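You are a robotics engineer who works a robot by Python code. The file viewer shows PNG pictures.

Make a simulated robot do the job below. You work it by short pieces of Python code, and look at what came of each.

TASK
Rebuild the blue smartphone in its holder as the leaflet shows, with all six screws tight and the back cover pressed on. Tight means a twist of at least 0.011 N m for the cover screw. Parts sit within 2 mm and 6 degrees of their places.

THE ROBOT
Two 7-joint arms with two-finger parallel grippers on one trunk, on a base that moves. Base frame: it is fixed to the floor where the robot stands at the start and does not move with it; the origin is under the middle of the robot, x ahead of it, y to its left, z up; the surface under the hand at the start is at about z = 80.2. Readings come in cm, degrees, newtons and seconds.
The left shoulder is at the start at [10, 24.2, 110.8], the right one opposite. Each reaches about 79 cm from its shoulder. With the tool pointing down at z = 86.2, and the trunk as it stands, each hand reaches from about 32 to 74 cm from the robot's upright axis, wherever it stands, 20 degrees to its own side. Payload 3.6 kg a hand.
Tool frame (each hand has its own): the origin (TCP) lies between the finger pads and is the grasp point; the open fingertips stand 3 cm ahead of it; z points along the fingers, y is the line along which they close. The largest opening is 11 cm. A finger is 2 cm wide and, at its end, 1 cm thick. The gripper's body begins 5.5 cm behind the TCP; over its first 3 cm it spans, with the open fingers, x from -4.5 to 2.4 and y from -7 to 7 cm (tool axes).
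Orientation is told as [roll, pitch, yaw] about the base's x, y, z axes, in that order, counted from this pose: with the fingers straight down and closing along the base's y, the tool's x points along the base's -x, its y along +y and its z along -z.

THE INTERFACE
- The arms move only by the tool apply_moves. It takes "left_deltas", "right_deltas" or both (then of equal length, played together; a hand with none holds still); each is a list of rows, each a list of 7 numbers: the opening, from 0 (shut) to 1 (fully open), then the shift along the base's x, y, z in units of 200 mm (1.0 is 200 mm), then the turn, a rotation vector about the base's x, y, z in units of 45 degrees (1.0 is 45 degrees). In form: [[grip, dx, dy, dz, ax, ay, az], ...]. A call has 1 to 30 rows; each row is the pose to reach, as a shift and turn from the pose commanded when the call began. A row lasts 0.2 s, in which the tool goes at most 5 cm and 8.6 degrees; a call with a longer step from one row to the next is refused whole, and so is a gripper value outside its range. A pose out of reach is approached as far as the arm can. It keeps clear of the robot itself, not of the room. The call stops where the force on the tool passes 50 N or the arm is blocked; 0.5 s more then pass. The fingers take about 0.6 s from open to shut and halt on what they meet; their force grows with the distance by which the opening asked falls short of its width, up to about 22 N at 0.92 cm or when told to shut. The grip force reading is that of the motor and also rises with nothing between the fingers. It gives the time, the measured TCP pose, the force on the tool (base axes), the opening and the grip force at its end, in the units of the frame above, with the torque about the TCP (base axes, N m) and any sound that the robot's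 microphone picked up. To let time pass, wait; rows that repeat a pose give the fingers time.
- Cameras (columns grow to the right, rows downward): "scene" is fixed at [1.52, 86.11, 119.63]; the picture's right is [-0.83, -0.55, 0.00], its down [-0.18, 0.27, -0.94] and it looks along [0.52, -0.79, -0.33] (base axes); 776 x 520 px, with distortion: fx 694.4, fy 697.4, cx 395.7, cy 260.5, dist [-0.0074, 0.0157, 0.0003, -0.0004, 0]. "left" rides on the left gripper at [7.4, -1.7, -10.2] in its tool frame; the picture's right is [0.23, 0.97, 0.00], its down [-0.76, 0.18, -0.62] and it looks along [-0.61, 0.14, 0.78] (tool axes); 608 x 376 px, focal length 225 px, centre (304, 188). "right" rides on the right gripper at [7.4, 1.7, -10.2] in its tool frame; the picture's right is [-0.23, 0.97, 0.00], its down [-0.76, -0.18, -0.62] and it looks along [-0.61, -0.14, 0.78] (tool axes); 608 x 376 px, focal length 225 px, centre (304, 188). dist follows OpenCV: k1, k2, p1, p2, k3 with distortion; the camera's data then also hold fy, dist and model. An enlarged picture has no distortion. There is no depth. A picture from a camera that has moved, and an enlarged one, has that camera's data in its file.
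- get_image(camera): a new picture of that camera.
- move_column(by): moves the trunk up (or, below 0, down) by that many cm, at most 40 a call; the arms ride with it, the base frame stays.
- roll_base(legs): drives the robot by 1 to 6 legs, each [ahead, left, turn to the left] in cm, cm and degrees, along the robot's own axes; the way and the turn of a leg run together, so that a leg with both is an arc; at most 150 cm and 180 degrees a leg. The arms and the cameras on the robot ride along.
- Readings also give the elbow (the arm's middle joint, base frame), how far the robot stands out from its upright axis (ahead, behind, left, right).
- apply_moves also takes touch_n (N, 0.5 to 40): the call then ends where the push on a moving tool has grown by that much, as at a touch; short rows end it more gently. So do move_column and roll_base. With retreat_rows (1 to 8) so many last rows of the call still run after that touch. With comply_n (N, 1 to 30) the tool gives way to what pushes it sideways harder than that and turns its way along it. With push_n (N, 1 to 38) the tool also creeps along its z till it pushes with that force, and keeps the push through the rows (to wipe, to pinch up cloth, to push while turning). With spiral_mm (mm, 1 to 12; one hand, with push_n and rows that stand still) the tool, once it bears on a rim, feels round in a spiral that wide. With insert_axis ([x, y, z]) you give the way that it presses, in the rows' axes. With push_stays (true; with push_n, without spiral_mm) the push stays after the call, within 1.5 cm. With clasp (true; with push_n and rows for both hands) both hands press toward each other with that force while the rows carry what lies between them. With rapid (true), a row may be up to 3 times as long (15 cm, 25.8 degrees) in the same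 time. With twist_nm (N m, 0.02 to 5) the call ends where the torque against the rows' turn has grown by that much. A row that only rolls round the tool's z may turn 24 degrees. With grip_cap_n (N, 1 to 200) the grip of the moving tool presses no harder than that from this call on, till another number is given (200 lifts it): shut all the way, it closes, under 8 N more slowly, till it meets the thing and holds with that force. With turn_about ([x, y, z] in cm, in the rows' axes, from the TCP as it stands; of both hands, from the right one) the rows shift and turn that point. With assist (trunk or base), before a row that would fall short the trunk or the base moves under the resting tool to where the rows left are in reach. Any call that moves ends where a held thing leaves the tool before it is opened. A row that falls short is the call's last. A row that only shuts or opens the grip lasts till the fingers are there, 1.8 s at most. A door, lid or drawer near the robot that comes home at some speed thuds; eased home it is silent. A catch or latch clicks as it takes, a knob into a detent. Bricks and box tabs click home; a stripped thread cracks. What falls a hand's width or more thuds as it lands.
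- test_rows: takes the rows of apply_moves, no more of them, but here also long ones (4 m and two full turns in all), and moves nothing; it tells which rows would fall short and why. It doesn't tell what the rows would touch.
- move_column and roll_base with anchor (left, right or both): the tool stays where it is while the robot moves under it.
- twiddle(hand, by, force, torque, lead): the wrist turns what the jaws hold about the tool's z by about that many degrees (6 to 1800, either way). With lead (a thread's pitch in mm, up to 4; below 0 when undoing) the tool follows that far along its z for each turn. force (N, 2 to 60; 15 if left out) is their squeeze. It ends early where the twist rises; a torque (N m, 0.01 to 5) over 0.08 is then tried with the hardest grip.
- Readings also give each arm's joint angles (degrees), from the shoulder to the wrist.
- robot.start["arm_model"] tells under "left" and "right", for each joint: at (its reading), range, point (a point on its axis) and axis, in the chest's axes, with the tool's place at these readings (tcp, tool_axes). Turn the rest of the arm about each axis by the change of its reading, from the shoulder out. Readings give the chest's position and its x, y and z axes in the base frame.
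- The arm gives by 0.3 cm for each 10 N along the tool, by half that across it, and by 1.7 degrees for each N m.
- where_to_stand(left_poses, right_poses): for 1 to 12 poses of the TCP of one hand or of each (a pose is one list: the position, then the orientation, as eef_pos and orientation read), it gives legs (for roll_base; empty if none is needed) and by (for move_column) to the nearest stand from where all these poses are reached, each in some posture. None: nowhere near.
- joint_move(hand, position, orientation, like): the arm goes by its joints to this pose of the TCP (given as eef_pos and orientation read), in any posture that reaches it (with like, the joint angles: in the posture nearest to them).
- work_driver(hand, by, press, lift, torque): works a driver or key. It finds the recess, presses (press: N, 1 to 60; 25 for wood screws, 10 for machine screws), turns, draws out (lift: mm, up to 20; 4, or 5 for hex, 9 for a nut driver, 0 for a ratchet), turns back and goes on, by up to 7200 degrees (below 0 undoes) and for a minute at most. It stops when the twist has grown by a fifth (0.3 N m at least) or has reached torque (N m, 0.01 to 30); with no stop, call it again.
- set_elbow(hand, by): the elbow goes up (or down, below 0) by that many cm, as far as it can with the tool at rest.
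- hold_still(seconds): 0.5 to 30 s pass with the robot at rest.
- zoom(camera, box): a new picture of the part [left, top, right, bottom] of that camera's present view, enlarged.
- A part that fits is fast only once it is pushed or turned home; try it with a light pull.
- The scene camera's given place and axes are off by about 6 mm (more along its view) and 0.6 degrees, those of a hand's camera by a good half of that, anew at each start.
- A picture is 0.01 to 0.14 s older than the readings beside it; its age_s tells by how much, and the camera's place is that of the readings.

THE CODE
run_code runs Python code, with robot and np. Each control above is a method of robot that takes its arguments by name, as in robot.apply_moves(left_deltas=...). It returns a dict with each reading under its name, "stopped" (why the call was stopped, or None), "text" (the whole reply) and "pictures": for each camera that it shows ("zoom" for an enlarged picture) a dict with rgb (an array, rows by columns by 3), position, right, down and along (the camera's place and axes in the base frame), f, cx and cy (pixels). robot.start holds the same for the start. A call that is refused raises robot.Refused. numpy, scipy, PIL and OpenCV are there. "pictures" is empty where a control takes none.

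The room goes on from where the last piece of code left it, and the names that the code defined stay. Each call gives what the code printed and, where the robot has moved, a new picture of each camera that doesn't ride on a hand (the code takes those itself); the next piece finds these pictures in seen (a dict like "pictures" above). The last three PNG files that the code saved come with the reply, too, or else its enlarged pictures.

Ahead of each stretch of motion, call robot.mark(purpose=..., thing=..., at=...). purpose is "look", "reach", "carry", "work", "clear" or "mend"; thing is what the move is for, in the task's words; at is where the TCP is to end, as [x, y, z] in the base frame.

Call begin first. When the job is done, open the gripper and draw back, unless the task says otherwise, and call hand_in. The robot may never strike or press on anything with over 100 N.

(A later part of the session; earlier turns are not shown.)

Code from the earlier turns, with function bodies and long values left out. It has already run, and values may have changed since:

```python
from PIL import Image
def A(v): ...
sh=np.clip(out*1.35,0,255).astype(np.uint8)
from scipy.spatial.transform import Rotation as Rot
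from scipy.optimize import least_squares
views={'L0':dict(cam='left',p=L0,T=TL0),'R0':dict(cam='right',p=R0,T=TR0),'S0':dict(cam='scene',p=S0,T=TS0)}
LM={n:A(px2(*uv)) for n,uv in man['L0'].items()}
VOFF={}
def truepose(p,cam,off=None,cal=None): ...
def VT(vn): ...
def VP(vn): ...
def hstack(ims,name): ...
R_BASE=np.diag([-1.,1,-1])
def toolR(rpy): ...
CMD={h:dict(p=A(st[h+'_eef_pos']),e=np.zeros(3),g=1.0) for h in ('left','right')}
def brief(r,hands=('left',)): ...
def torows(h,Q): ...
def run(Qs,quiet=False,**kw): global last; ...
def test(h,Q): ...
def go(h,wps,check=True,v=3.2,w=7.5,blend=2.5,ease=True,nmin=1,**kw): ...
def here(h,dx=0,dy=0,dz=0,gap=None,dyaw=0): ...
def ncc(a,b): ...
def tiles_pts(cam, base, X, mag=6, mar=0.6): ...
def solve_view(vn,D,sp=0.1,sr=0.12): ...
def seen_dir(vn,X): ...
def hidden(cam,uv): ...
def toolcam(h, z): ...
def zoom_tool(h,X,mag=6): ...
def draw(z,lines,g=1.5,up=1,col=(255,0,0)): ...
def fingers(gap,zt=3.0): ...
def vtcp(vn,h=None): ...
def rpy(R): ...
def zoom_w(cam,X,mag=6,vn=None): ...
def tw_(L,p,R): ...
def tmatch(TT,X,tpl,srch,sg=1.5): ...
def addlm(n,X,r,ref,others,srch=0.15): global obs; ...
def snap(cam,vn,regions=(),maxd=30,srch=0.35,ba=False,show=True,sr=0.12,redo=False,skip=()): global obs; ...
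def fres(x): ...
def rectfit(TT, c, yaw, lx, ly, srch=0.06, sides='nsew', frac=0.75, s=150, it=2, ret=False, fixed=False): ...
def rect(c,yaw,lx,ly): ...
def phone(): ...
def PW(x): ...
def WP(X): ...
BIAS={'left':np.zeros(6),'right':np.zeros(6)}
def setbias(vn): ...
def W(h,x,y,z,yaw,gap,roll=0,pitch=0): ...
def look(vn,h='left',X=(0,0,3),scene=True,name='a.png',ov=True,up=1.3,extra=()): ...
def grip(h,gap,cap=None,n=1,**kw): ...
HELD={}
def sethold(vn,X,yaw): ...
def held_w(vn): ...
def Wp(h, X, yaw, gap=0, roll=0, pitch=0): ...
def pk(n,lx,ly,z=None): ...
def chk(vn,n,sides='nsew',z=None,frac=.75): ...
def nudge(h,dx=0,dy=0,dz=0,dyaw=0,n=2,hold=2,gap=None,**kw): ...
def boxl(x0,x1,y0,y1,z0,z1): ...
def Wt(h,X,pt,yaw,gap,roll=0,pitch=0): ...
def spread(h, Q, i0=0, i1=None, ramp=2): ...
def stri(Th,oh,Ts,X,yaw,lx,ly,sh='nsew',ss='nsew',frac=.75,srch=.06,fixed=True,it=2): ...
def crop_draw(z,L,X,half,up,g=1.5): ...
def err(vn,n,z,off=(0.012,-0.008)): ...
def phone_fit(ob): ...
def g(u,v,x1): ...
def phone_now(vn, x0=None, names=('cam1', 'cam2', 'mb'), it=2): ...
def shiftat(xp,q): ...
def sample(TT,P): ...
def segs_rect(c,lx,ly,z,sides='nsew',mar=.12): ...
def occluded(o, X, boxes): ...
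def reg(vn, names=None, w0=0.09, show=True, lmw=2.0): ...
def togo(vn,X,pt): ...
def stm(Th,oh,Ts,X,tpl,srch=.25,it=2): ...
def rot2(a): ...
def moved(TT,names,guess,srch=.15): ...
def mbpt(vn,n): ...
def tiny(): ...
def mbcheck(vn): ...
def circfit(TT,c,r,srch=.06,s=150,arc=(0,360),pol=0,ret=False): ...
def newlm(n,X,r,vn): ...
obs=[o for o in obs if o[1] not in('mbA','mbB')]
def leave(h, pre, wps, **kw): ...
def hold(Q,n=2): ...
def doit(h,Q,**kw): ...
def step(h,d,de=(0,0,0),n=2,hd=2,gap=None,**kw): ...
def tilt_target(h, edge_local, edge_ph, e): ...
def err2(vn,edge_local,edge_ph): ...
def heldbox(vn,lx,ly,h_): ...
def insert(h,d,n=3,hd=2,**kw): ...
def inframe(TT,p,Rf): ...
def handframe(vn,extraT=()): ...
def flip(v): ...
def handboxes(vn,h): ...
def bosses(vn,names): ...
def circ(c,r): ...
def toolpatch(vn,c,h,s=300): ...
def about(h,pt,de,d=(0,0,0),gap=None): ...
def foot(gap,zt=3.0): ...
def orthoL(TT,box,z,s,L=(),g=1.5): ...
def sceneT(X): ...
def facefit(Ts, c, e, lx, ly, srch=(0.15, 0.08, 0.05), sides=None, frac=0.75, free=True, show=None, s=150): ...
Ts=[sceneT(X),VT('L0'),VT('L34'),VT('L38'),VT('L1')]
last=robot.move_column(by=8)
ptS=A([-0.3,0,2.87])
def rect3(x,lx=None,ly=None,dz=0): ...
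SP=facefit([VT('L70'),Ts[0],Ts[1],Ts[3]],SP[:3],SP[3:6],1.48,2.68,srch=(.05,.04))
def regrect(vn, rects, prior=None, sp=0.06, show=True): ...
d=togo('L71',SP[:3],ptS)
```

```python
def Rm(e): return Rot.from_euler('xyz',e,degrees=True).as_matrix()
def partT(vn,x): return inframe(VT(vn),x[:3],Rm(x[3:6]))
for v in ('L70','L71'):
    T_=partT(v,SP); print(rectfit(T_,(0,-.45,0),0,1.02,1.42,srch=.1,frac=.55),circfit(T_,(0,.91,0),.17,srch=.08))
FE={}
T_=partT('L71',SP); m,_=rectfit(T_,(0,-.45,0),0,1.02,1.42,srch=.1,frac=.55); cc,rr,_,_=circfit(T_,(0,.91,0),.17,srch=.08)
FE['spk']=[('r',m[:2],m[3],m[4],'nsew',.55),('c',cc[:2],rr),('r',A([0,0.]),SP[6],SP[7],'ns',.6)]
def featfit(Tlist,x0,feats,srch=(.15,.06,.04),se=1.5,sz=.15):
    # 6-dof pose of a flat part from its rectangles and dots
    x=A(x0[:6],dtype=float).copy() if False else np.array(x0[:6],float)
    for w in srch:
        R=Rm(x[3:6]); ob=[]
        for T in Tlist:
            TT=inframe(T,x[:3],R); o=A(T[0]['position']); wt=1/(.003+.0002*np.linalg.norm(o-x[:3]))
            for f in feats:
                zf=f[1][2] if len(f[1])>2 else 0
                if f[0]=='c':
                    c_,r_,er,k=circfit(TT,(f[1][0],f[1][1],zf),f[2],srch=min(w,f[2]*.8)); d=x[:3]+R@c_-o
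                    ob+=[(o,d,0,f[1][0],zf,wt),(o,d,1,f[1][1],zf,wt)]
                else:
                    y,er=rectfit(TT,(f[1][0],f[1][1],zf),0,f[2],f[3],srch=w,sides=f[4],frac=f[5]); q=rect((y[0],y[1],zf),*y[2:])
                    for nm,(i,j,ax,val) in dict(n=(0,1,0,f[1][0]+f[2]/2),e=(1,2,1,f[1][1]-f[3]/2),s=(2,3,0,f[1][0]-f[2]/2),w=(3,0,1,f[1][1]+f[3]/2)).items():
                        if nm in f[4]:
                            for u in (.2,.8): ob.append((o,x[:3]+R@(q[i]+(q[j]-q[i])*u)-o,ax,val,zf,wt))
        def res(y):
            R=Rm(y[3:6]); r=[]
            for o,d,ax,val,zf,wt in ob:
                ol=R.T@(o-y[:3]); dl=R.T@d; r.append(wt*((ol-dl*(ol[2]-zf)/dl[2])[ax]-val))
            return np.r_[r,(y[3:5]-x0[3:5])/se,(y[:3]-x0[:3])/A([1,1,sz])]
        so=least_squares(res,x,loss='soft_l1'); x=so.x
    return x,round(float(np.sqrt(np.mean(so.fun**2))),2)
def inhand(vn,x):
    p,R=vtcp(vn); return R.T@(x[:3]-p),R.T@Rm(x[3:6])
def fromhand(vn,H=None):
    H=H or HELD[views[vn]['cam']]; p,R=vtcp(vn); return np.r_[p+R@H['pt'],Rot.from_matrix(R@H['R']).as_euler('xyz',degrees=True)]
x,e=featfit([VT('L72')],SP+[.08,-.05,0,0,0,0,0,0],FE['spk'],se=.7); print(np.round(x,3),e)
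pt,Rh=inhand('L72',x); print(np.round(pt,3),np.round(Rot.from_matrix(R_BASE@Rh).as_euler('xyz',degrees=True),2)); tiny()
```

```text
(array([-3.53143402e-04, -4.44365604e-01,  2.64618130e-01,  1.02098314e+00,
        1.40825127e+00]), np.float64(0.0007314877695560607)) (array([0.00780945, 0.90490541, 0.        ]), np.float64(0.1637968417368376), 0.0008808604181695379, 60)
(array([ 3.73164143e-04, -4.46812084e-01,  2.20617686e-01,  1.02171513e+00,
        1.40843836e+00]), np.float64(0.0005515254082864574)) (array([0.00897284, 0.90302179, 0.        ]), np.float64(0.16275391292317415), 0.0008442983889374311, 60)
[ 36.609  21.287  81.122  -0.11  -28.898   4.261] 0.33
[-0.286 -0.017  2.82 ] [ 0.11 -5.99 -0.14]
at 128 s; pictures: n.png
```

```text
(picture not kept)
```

```python
HELD['left']=dict(pt=pt,R=Rh,dyaw=0,box=(A([-.76,-1.35,-.1]),A([.76,1.35,.5])))
def target(h,Xl,Xw,e):
    # command for: the part's local point Xl at world Xw with tool rpy e
    H=HELD[h]; p=A(Xw)-toolR(e)@(H['pt']+H['R']@A(Xl)); return W(h,*p,e[2],0,e[0],e[1])
def parterr(vn,Xl,Xw):
    x=fromhand(vn); d=A(Xw)-(x[:3]+Rm(x[3:])@A(Xl)); print('to go',np.round(d,3),'part rpy',np.round(x[3:],2)); return d
eP=A([-10,3,0.]); 
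for k in range(3):
    ep=Rot.from_matrix(toolR(eP)@Rh); ex=ep.apply([0,1,0]); eP[2]+=phone()[2]-np.degrees(np.arctan2(-ex[0],ex[1]))
print(eP, Rot.from_matrix(toolR(eP)@Rh).as_euler('xyz',degrees=True))
EL=(0,1.34,-.42); EPH=(2.0,-6.62,-.38)
BIAS['left']=A([0.15,-0.03,-0.06,0,0,0.05])
hov=target('left',EL,PW(EPH)+[0,0,.9],eP)
up=here('left',-0.6,-0.8,4.0); m2=hov.copy(); m2[:3]+=[0,1.0,1.8]; up[2]=m2[2]
Q=leave('left',[(-.1,0,.25),(-.3,0,.9)],[up,m2,hov]); Q=spread('left',Q,2,len(Q)-2); Q=hold(Q,3)
print(np.round(Q[:,:6],1))
robot.mark(purpose='carry',thing='speaker',at=(hov[:3]-[0,0,.9]).tolist())
doit('left',Q)
snap('left','L73',[((33.5,42,-2,4),82.2)]); reg('L73')
x,e=featfit([VT('L73')],fromhand('L73'),FE['spk'],se=.7); print(np.round(inhand('L73',x)[0],3),np.round(x-fromhand('L73'),3),e)
d=parterr('L73',EL,PW(EPH))
look('L73',X=(0,0,3.3),extra=[pk('spk',1.55,2.75),rect3(np.r_[fromhand('L73'),1.48,2.68]),rect3(np.r_[fromhand('L73'),1.48,2.68],dz=-.42)],ov=False)
```

```text
[-10.           3.          -0.60706257] [-9.90013486 -2.91908788  0.29297432]
[[ 35.3  21.1  83.7   0.  -23.    4.6]
 [ 35.1  21.1  84.3   0.  -23.    4.6]
 [ 35.   20.9  85.5  -0.7 -21.1   4.2]
 [ 35.   19.9  87.6  -2.1 -17.4   3.5]
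 [ 35.6  17.1  88.1  -3.6 -13.7   2.7]
 [ 36.4  14.2  88.1  -5.  -10.    2. ]
 [ 37.1  11.2  88.1  -6.4  -6.3   1.3]
 [ 37.8   8.3  88.1  -7.9  -2.6   0.5]
 [ 38.6   5.4  88.1  -9.3   1.1  -0.2]
 [ 39.2   2.9  88.  -10.    3.   -0.6]
 [ 39.4   1.6  87.  -10.    3.   -0.6]
 [ 39.4   1.2  86.3 -10.    3.   -0.6]
 [ 39.4   1.2  86.3 -10.    3.   -0.6]
 [ 39.4   1.2  86.3 -10.    3.   -0.6]
 [ 39.4   1.2  86.3 -10.    3.   -0.6]]
t 131.4 stop=None | left p[39.39, 1.29, 86.25] o[-10.0, 3.0, -0.6] F[0.0, -0.1, -0.1] gap 2.67 gf 6.3 left joints allow a turn about the tool's z of: [50.0, -320.0]
L73 {'HS4': 0.04, 'S1': 0.07, 'S2': 0.02, 'S3': 0.05, 'mbB': 0.03} tcp [39.28   1.334 86.281] [-10.14   2.83  -0.78] minus cmd [-0.128  0.159 -0.014]
L73 edges 21 med mm 0.018 tcp [39.246  1.312 86.208] [-10.09   2.87  -0.69] minus cmd [-0.163  0.136 -0.087]
[-0.252 -0.025  2.764] [-0.03   0.002  0.058 -0.25  -0.674  0.029] 0.77
to go [ 0.004 -0.101 -0.752] part rpy [-9.99 -3.05  0.22]
at 131 s; pictures: scene, a.png
```

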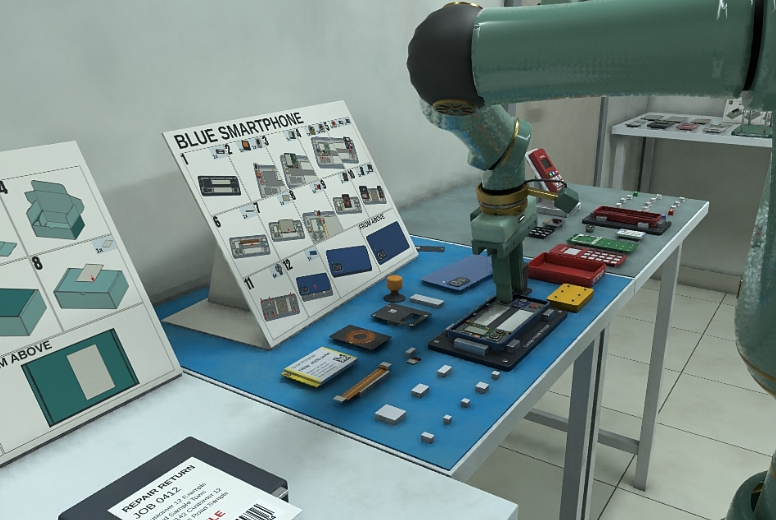

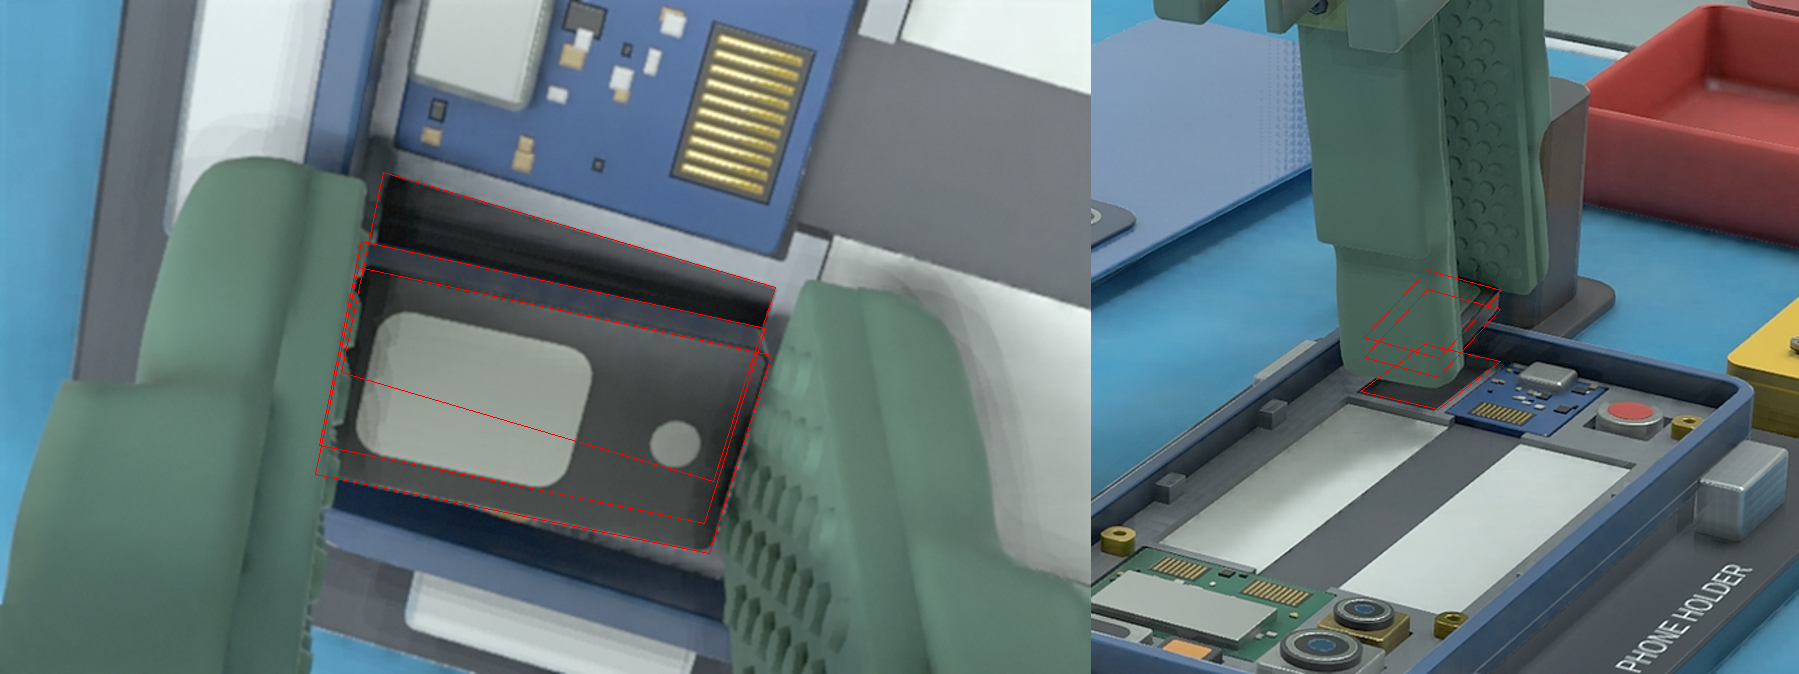

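```python
step('left',(0.02,-0.07,-0.53),n=2,hd=3)
snap('left','L74',[((33.5,42,-2,4),82.2)]); reg('L74')
d=parterr('L74',EL,PW(EPH))
def boxl(x,lx,ly,h): return [rect3(np.r_[x[:6],lx,ly]),rect3(np.r_[x[:6],lx,ly],dz=-h)]
look('L74',X=(0,0,3.3),extra=[pk('spk',1.55,2.75)]+boxl(fromhand('L74'),1.48,2.68,.42),ov=False)
look('L74',X=(0,0,3.3),ov=False,name='b.png')
```

```text
t 132.5 stop=None | left p[39.48, 1.25, 85.77] o[-10.0, 3.0, -0.7] F[-0.2, 0.3, 0.4] gap 2.67 gf 5.8 left joints allow a turn about the tool's z of: [50.0, -320.0]
L74 {'HS4': 0.29, 'S1': 0.09, 'S2': 0.04, 'S3': 0.13, 'mbA': 0.08, 'mbB': 0.16} tcp [39.254  1.191 85.711] [-10.21   2.96  -0.58] minus cmd [-0.175  0.086 -0.054]
L74 edges 18 med mm 0.014 tcp [39.24   1.177 85.685] [-10.13   2.97  -0.58] minus cmd [-0.189  0.071 -0.08 ]
to go [ 0.017  0.036 -0.229] part rpy [-10.03  -2.95   0.34]
at 133 s; pictures: scene, a.png, b.png
```

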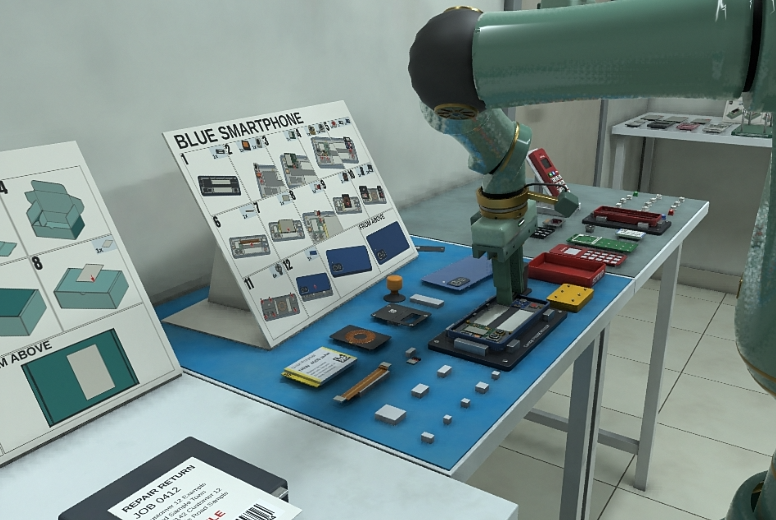

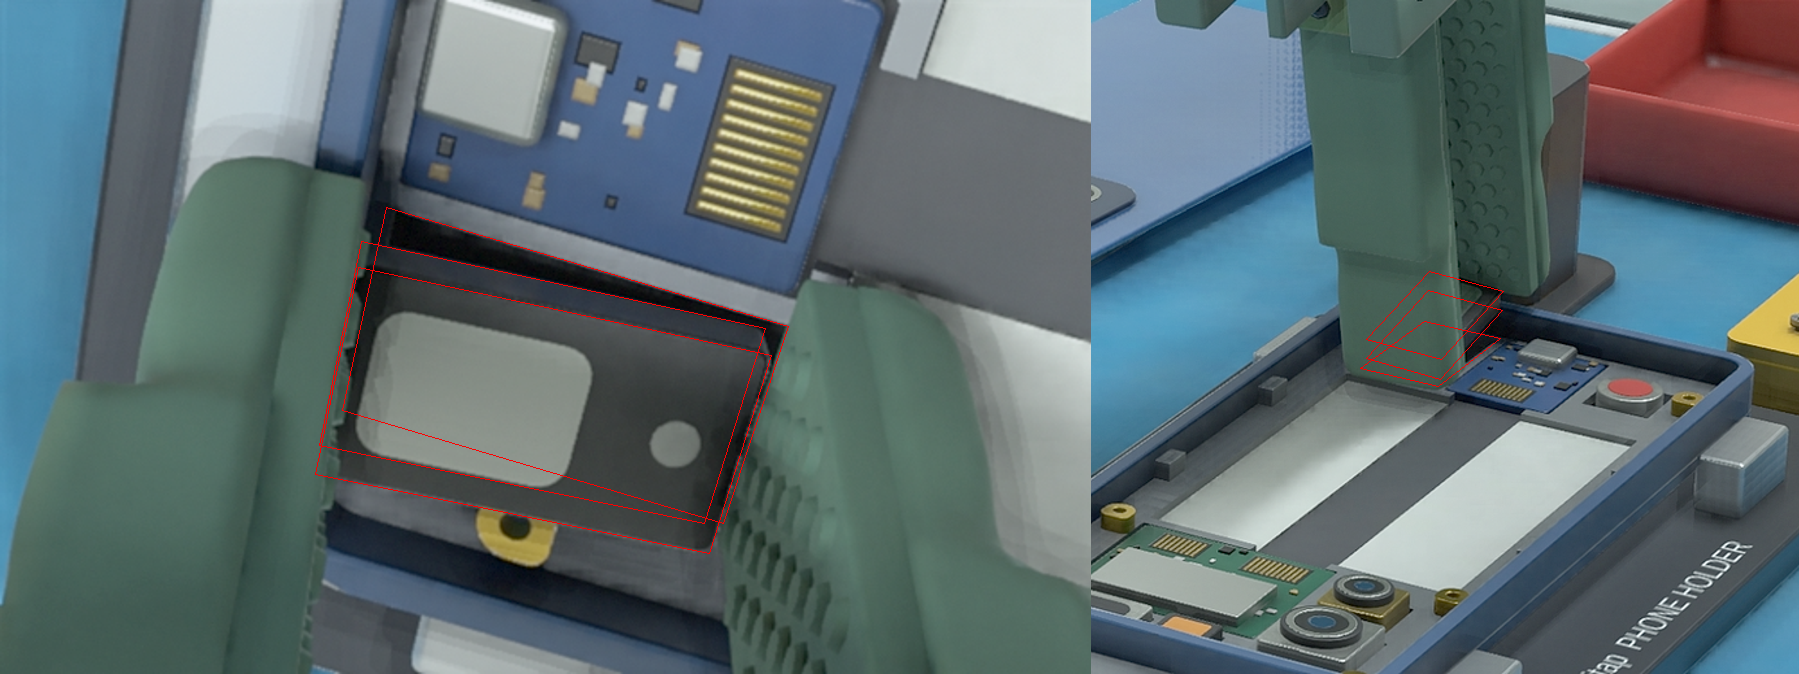

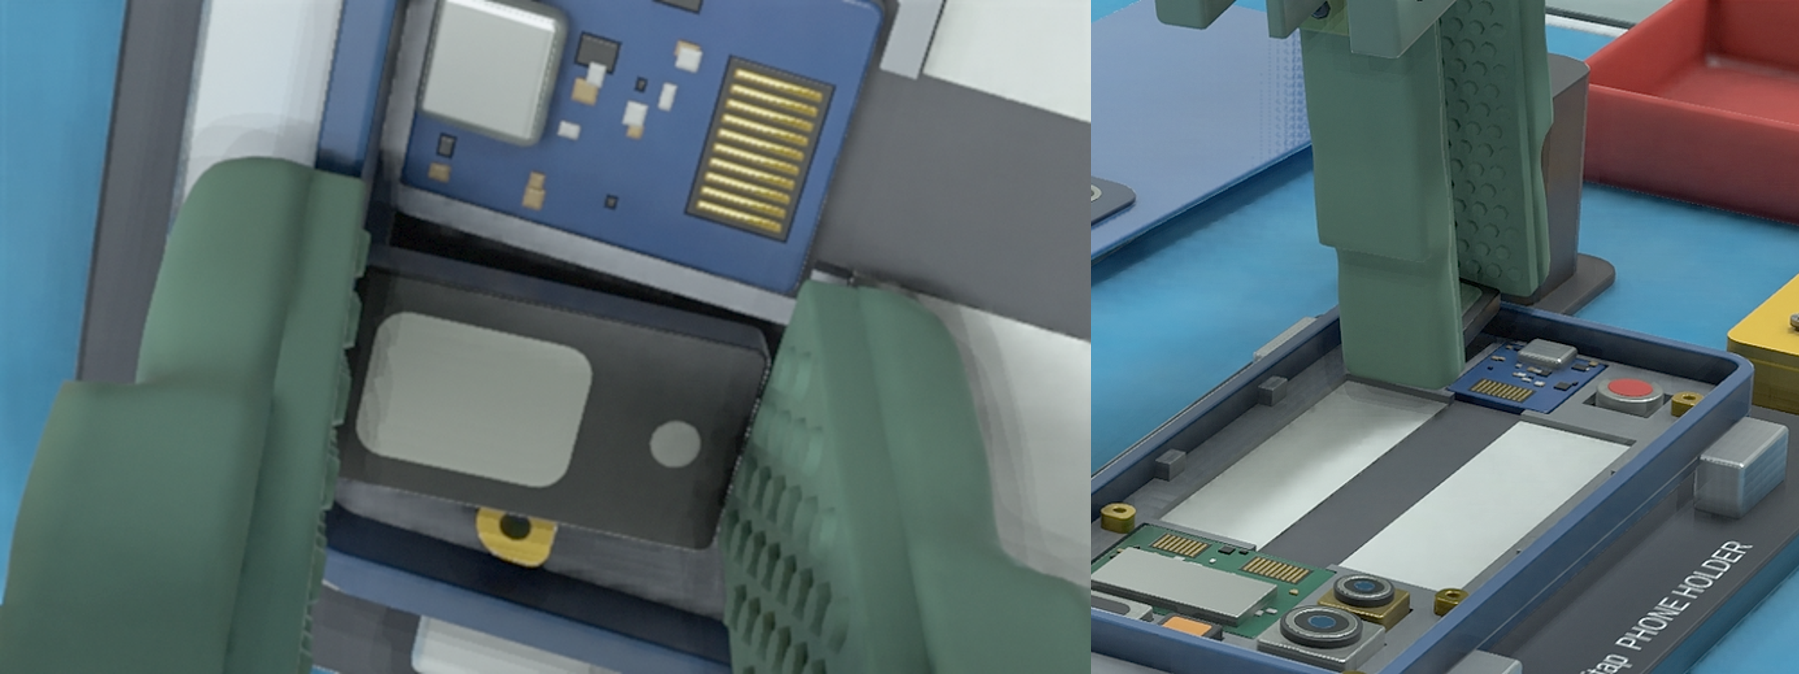

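```python
insert('left',(0.03,0.04,-0.23),n=3,hd=3)
snap('left','L75',[((33.5,42,-2,4),82.2)]); reg('L75')
d=parterr('L75',EL,PW(EPH))
x,e=featfit([VT('L75')],fromhand('L75'),FE['spk'],se=.7); print(np.round(inhand('L75',x)[0],3),np.round(x-fromhand('L75'),3),e)
look('L75',X=(0,0,3.3),ov=False,name='b.png')
```

```text
t 134.0 stop=None | left p[39.47, 1.19, 85.57] o[-10.0, 2.9, -0.7] F[-0.1, -0.3, 0.0] gap 2.67 gf 5.9 left joints allow a turn about the tool's z of: [50.0, -320.0]
mean [0.1, -0.19, 0.28]
L75 {'HS4': 0.3, 'S1': 0.1, 'S2': 0.04, 'S3': 0.14, 'mbA': 0.08, 'mbB': 0.17} tcp [39.269  1.202 85.557] [-10.19   2.93  -0.56] minus cmd [-0.19   0.057  0.022]
L75 edges 13 med mm 0.024 tcp [39.255  1.187 85.531] [-10.11   2.93  -0.56] minus cmd [-0.204  0.042 -0.004]
to go [ 0.001  0.024 -0.075] part rpy [-10.01  -2.99   0.35]
[-0.261 -0.022  2.787] [-0.023  0.001  0.035 -0.298  0.238 -0.062] 0.59
at 134 s; pictures: scene, b.png
```

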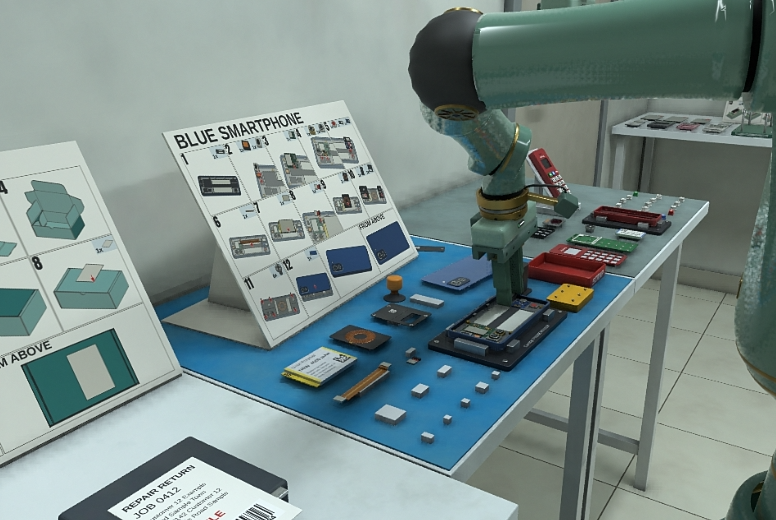

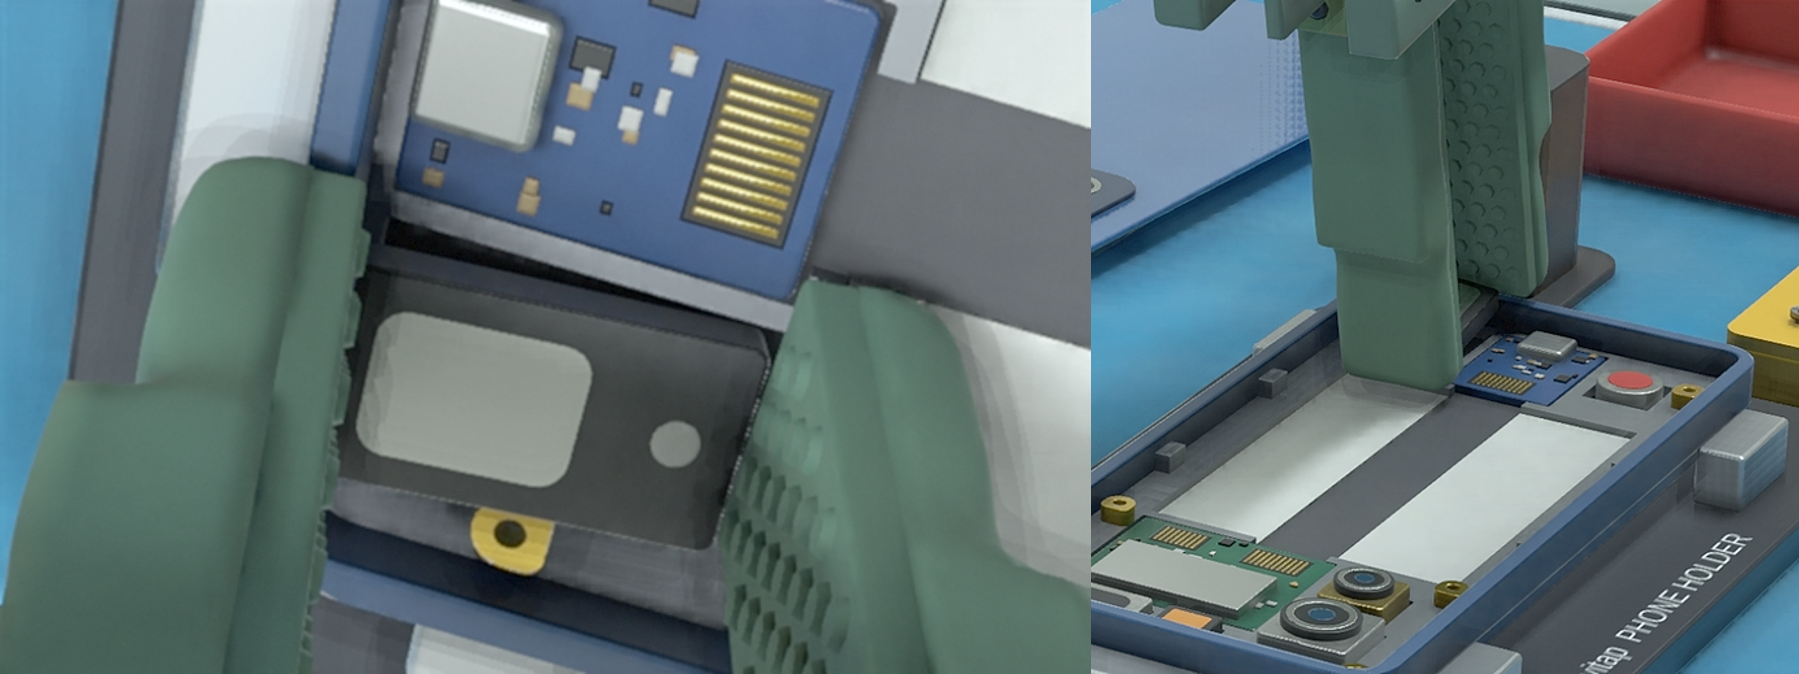

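```python
Q=A([here('left',0.0,0.01,-.04),here('left',0.0,0.03,-.08),here('left',0,.07,-.08)]+[here('left',0,.11,-.08)]*4)
run({'left':Q}); print(last.get('left_mean force'))
snap('left','L76',[((33.5,42,-2,4),82.2)],skip=('mbA','mbB')); reg('L76')
d=parterr('L76',EL,PW((2.0,-6.54,-.38)))
x,e=featfit([VT('L76')],fromhand('L76'),FE['spk'],se=.7); print(np.round(inhand('L76',x)[0],3),np.round(x-fromhand('L76'),3),e)
look('L76',X=(0,0,3.3),ov=False,name='b.png')
```

```text
t 135.5 stop=None | left p[39.43, 1.29, 85.44] o[-10.0, 3.0, -0.7] F[0.7, -1.0, -1.0] gap 2.67 gf 6.5 left joints allow a turn about the tool's z of: [50.0, -320.0]
[0.54, -0.13, 0.12]
L76 {'HS4': 0.05, 'S1': 0.06, 'S2': 0.02, 'S3': 0.03} tcp [39.355  1.256 85.462] [-10.19   2.97  -0.81] minus cmd [-0.104  0.001  0.007]
L76 edges 18 med mm 0.008 tcp [39.333  1.232 85.359] [-10.27   2.97  -0.68] minus cmd [-0.125 -0.023 -0.095]
to go [-0.076  0.07   0.099] part rpy [-10.17  -2.94   0.25]
[-0.261 -0.022  2.787] [-0.023  0.001  0.034 -0.3    0.222 -0.051] 0.6
at 136 s; pictures: scene, b.png
```

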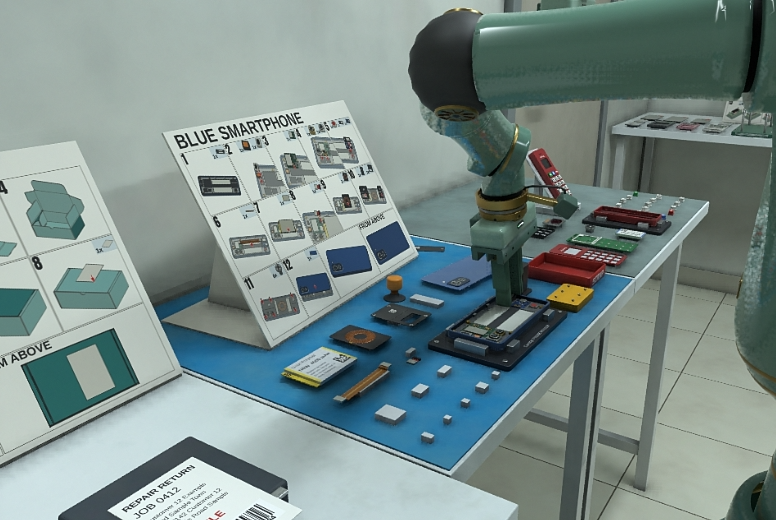

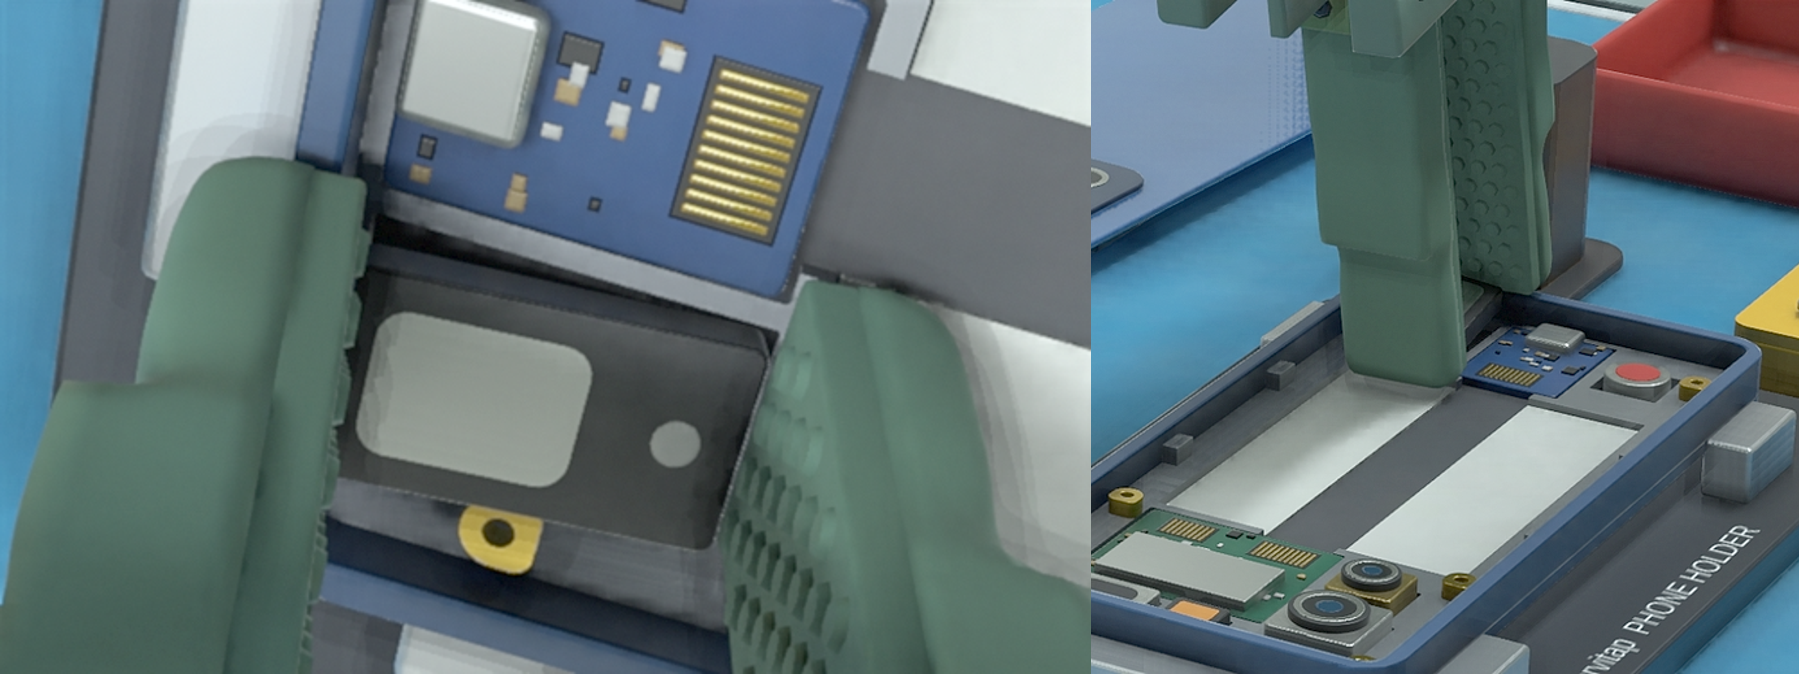

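```python
step('left',(0,.08,0.0),n=2,hd=3); print(last.get('left_mean force'))
snap('left','L77',[((33.5,42,-2,4),82.2)],skip=('mbA','mbB')); reg('L77')
d=parterr('L77',EL,PW((2.0,-6.54,-.38)))
x,e=featfit([VT('L77')],fromhand('L77'),FE['spk'],se=.7); print(np.round(inhand('L77',x)[0],3),np.round(x-fromhand('L77'),3),e)
look('L77',X=(0,0,3.3),ov=False,name='b.png')
```

```text
t 136.6 stop=None | left p[39.49, 1.41, 85.49] o[-10.0, 2.8, -0.6] F[0.5, 0.8, -0.2] gap 2.67 gf 6.2 left joints allow a turn about the tool's z of: [50.0, -320.0]
[0.06, -0.06, 0.07]
L77 {'HS4': 0.02, 'S1': 0.06, 'S2': 0.02, 'S3': 0.06} tcp [39.347  1.327 85.49 ] [-10.25   2.84  -0.82] minus cmd [-0.112 -0.008  0.035]
L77 edges 19 med mm 0.006 tcp [39.334  1.296 85.388] [-10.31   2.85  -0.73] minus cmd [-0.125 -0.039 -0.066]
to go [-0.085  0.008  0.07 ] part rpy [-10.21  -3.06   0.21]
[-0.26  -0.022  2.786] [-0.024  0.001  0.036 -0.309  0.24  -0.031] 0.61
at 137 s; pictures: scene, b.png
```

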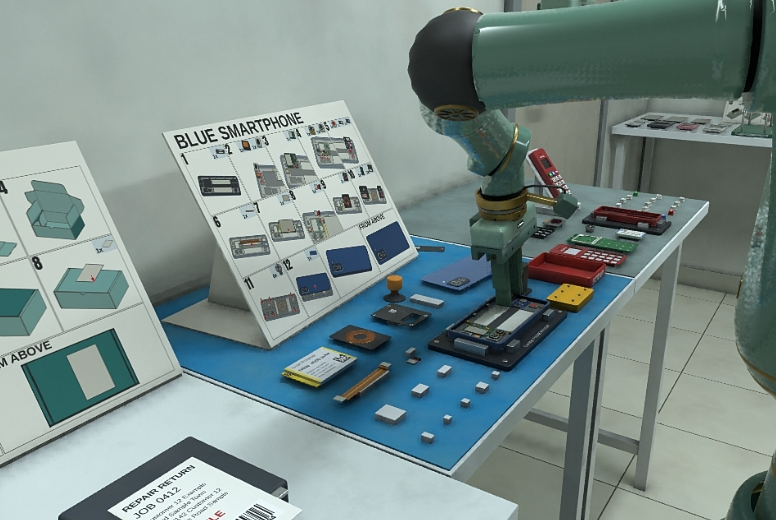

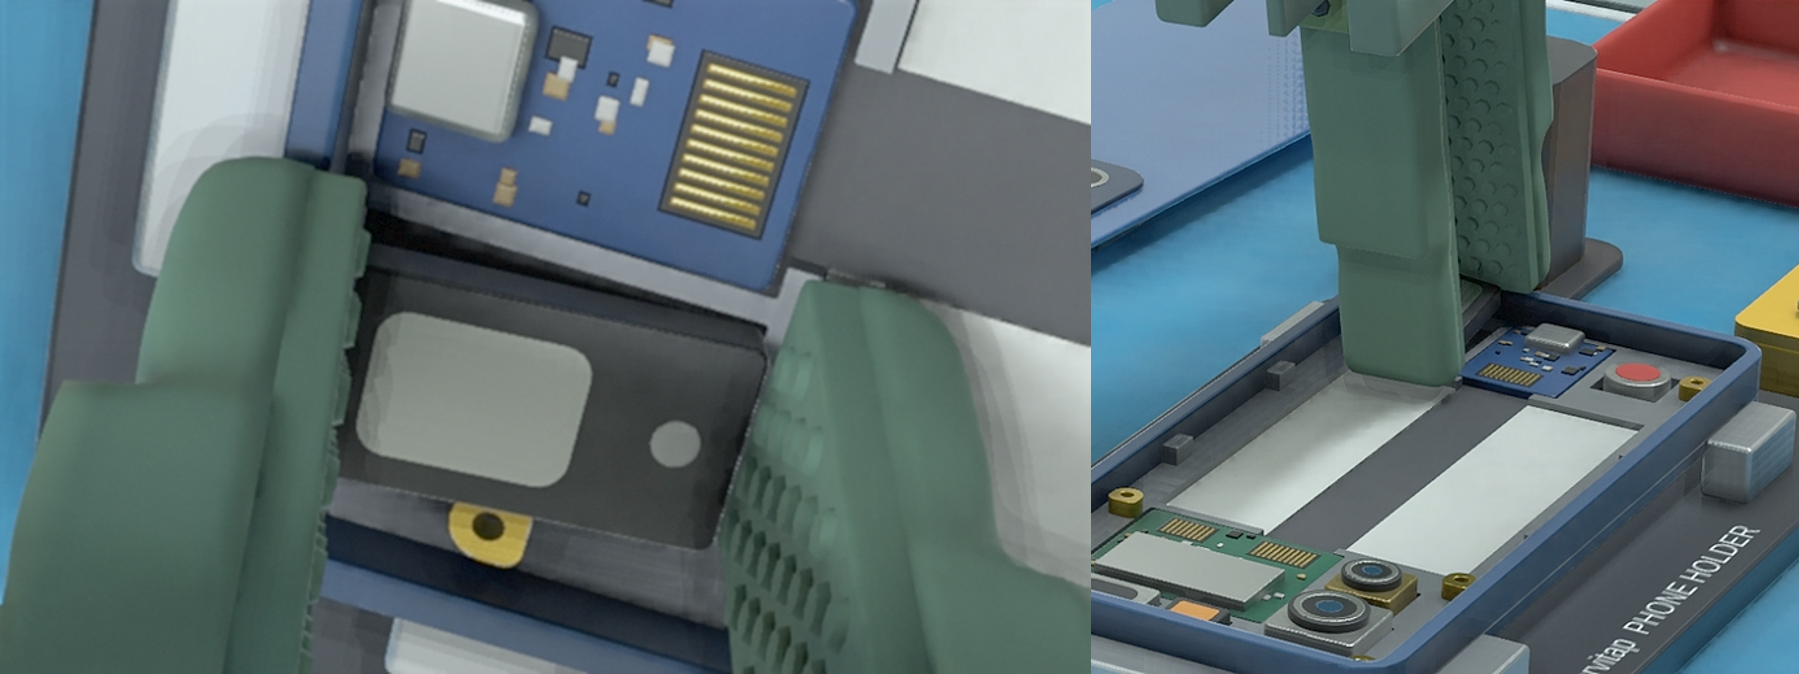

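```python
step('left',(-0.02,.015,-0.07),n=2,hd=3); print(last.get('left_mean force'))
snap('left','L78',[((33.5,42,-2,4),82.2)],skip=('mbA','mbB')); reg('L78')
d=parterr('L78',EL,PW((2.0,-6.54,-.38)))
x,e=featfit([VT('L78')],fromhand('L78'),FE['spk'],se=.7); print(np.round(inhand('L78',x)[0],3),np.round(x-fromhand('L78'),3),e)
look('L78',X=(0,0,3.3),ov=False,name='b.png')
```

```text
t 137.7 stop=None | left p[39.37, 1.47, 85.45] o[-10.1, 2.8, -0.6] F[-0.6, -1.7, 2.5] gap 2.67 gf 6.3 left joints allow a turn about the tool's z of: [50.0, -320.0]
[-0.33, -1.12, 1.57]
L78 {'HS4': 0.06, 'S1': 0.06, 'S2': 0.03, 'S3': 0.04} tcp [39.328  1.361 85.437] [-10.24   2.88  -0.79] minus cmd [-0.11   0.011  0.052]
L78 edges 19 med mm 0.032 tcp [39.306  1.332 85.324] [-10.32   2.89  -0.65] minus cmd [-0.133 -0.018 -0.061]
to go [-0.053 -0.028  0.134] part rpy [-10.22  -3.02   0.28]
[-0.261 -0.024  2.787] [-0.023 -0.001  0.035 -0.315  0.212 -0.034] 0.61
at 138 s; pictures: scene, b.png
```

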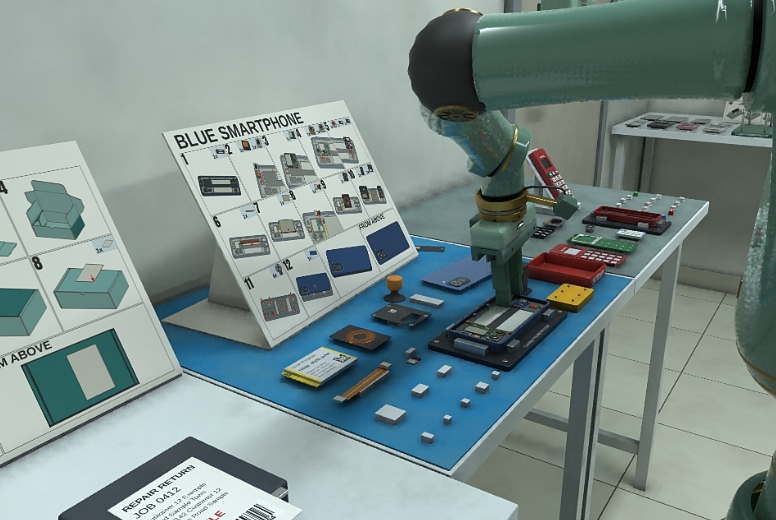

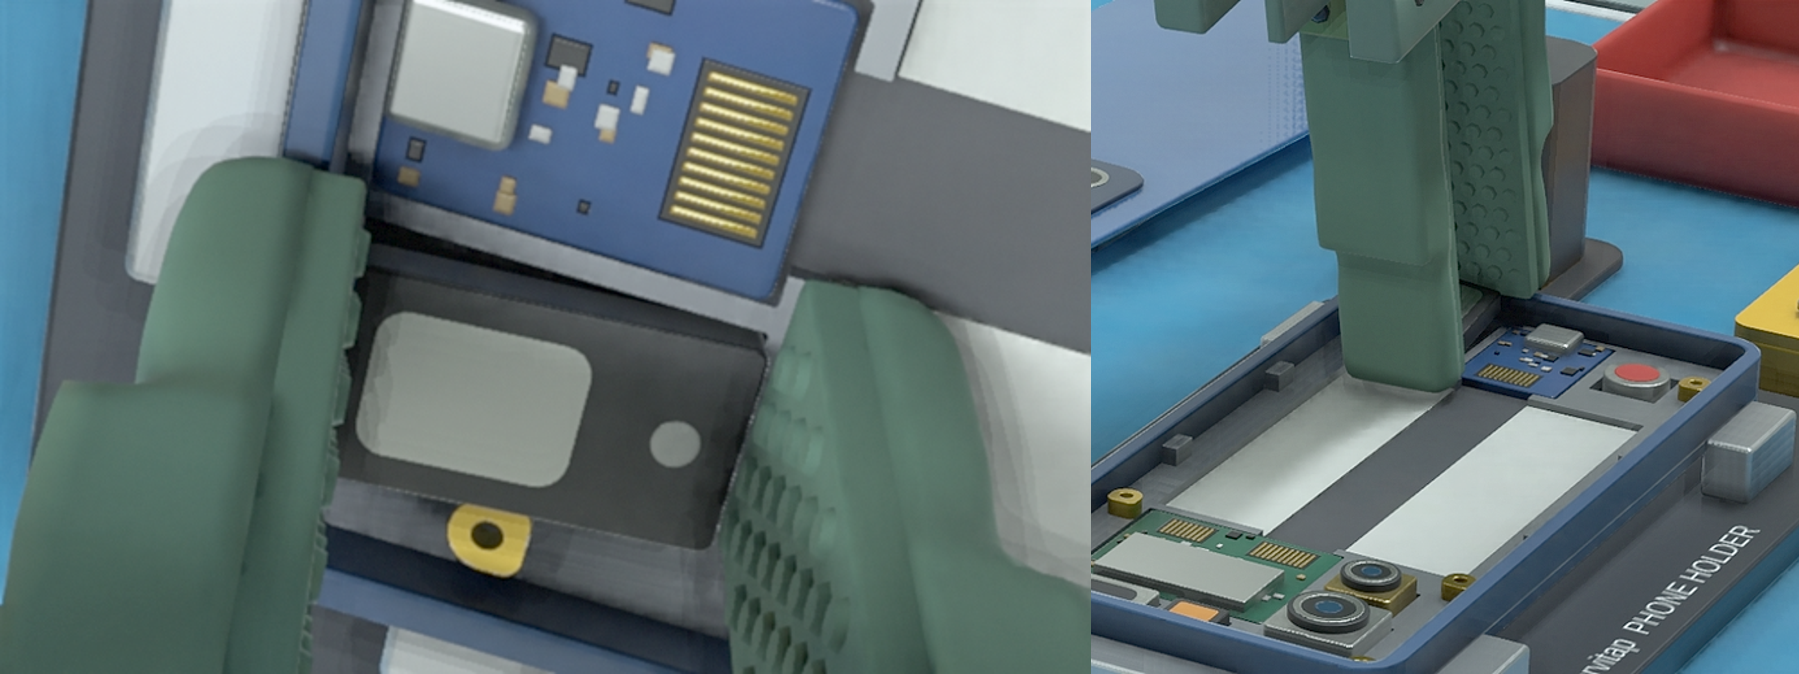

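```python
robot.mark(purpose='clear',thing='speaker',at=CMD['left']['p'].tolist())
run({'left':A([here('left',0,-.01,.02,gap=3.1)]*2)})
snap('left','L79',[((33.5,42,-2,4),82.2)],skip=('mbA','mbB'))
look('L79',X=(0,0,3.3),ov=False,name='b.png')
```

```text
t 138.5 stop=None | left p[39.4, 1.45, 85.45] o[-10.2, 3.0, -0.8] F[-0.4, -1.4, 2.9] gap 3.03 gf 0.2 left joints allow a turn about the tool's z of: [50.0, -320.0]
L79 {'HS4': 0.06, 'S1': 0.06, 'S2': 0.03, 'S3': 0.04} tcp [39.358  1.347 85.44 ] [-10.28   2.91  -0.78] minus cmd [-0.08   0.007  0.035]
at 139 s; pictures: scene, b.png
```

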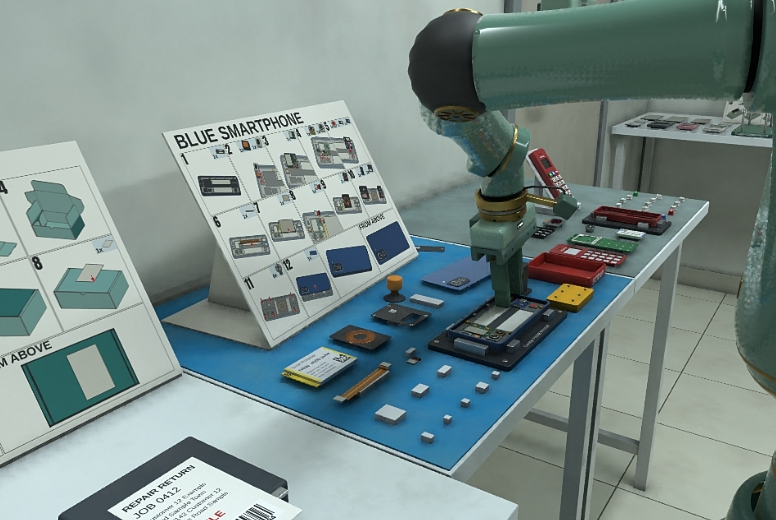

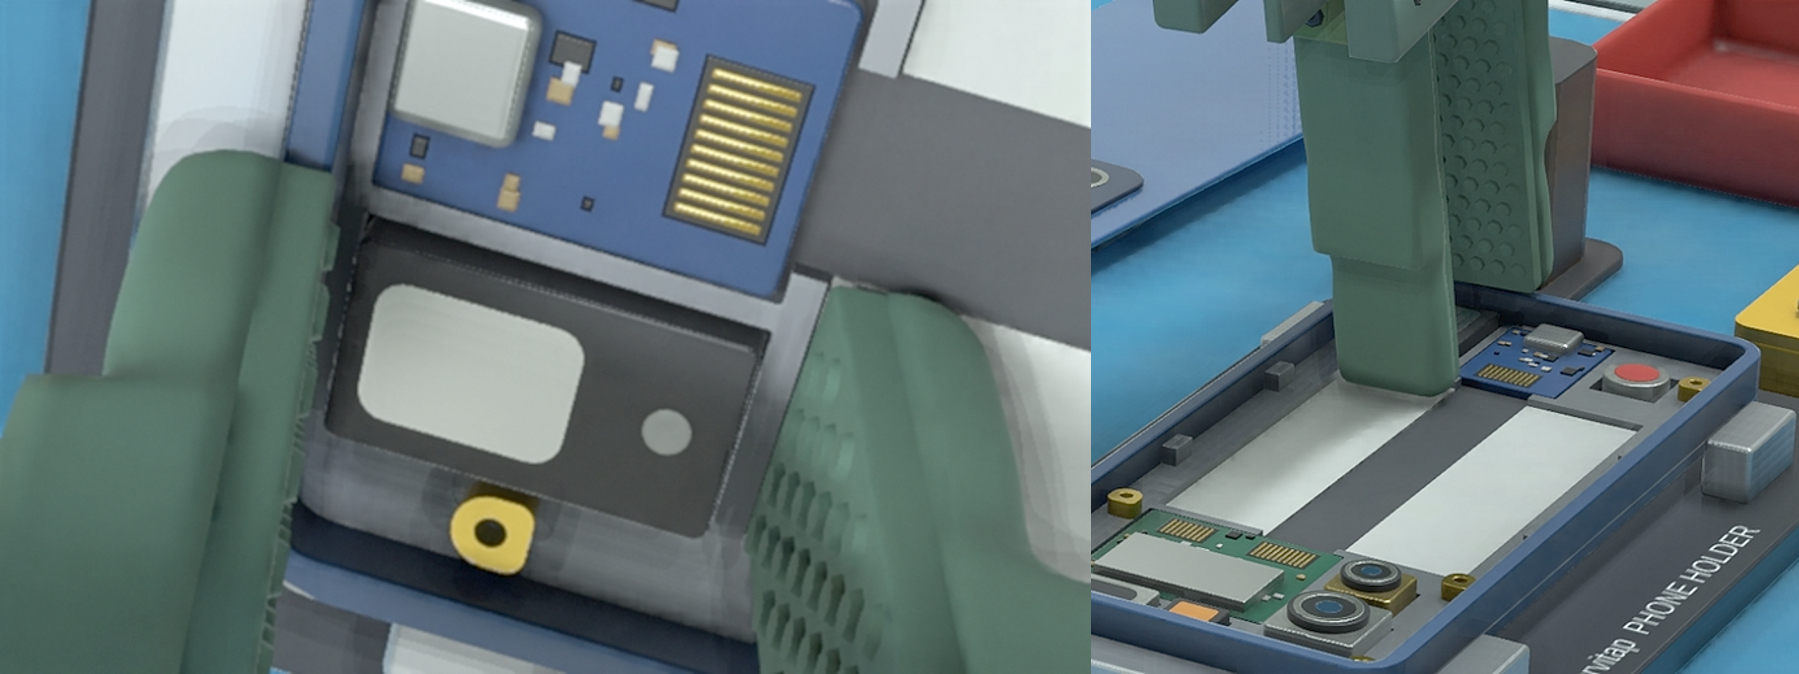

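```python
x,e=featfit([VT('L79')],np.r_[PW((2,-7.895,-.04)),0,0,-.19],FE['spk'],se=5,sz=.1); print(np.round(WP(x[:3]),3),np.round(x[3:],2),e)
HELD.pop('left')
print(type(sh), np.asarray(sh).shape)
s_=np.asarray(sh); Image.fromarray(s_).resize((1900,int(1900*s_.shape[0]/s_.shape[1]))).save('a.png')
X=A([43.9,29.7,81.1]); z=zoom_w('scene',X); hstack([draw(z,[],up=2.4)],'b.png')
def covering(X,h=(1,1)):
    g=[]
    for v in views:
        if views[v]['cam']=='scene': continue
        try:
            _,ok=sample(VT(v),A(X)[None]+A([[h[0],h[1],0],[-h[0],-h[1],0],[h[0],-h[1],0],[-h[0],h[1],0]]))
            if ok.all(): g.append((v,np.round(VP(v)['position']).tolist()))
        except Exception as e: pass
    return g
print(covering(X,(.7,5)))
```

```text
[ 2.078 -7.828 -0.023] [-1.93  0.86 -0.62] 1.25
<class 'numpy.ndarray'> (1700, 2400, 3)
[('L0', [27.0, 21.0, 124.0]), ('L1', [22.0, 21.0, 124.0])]
at 139 s; pictures: a.png, b.png
```

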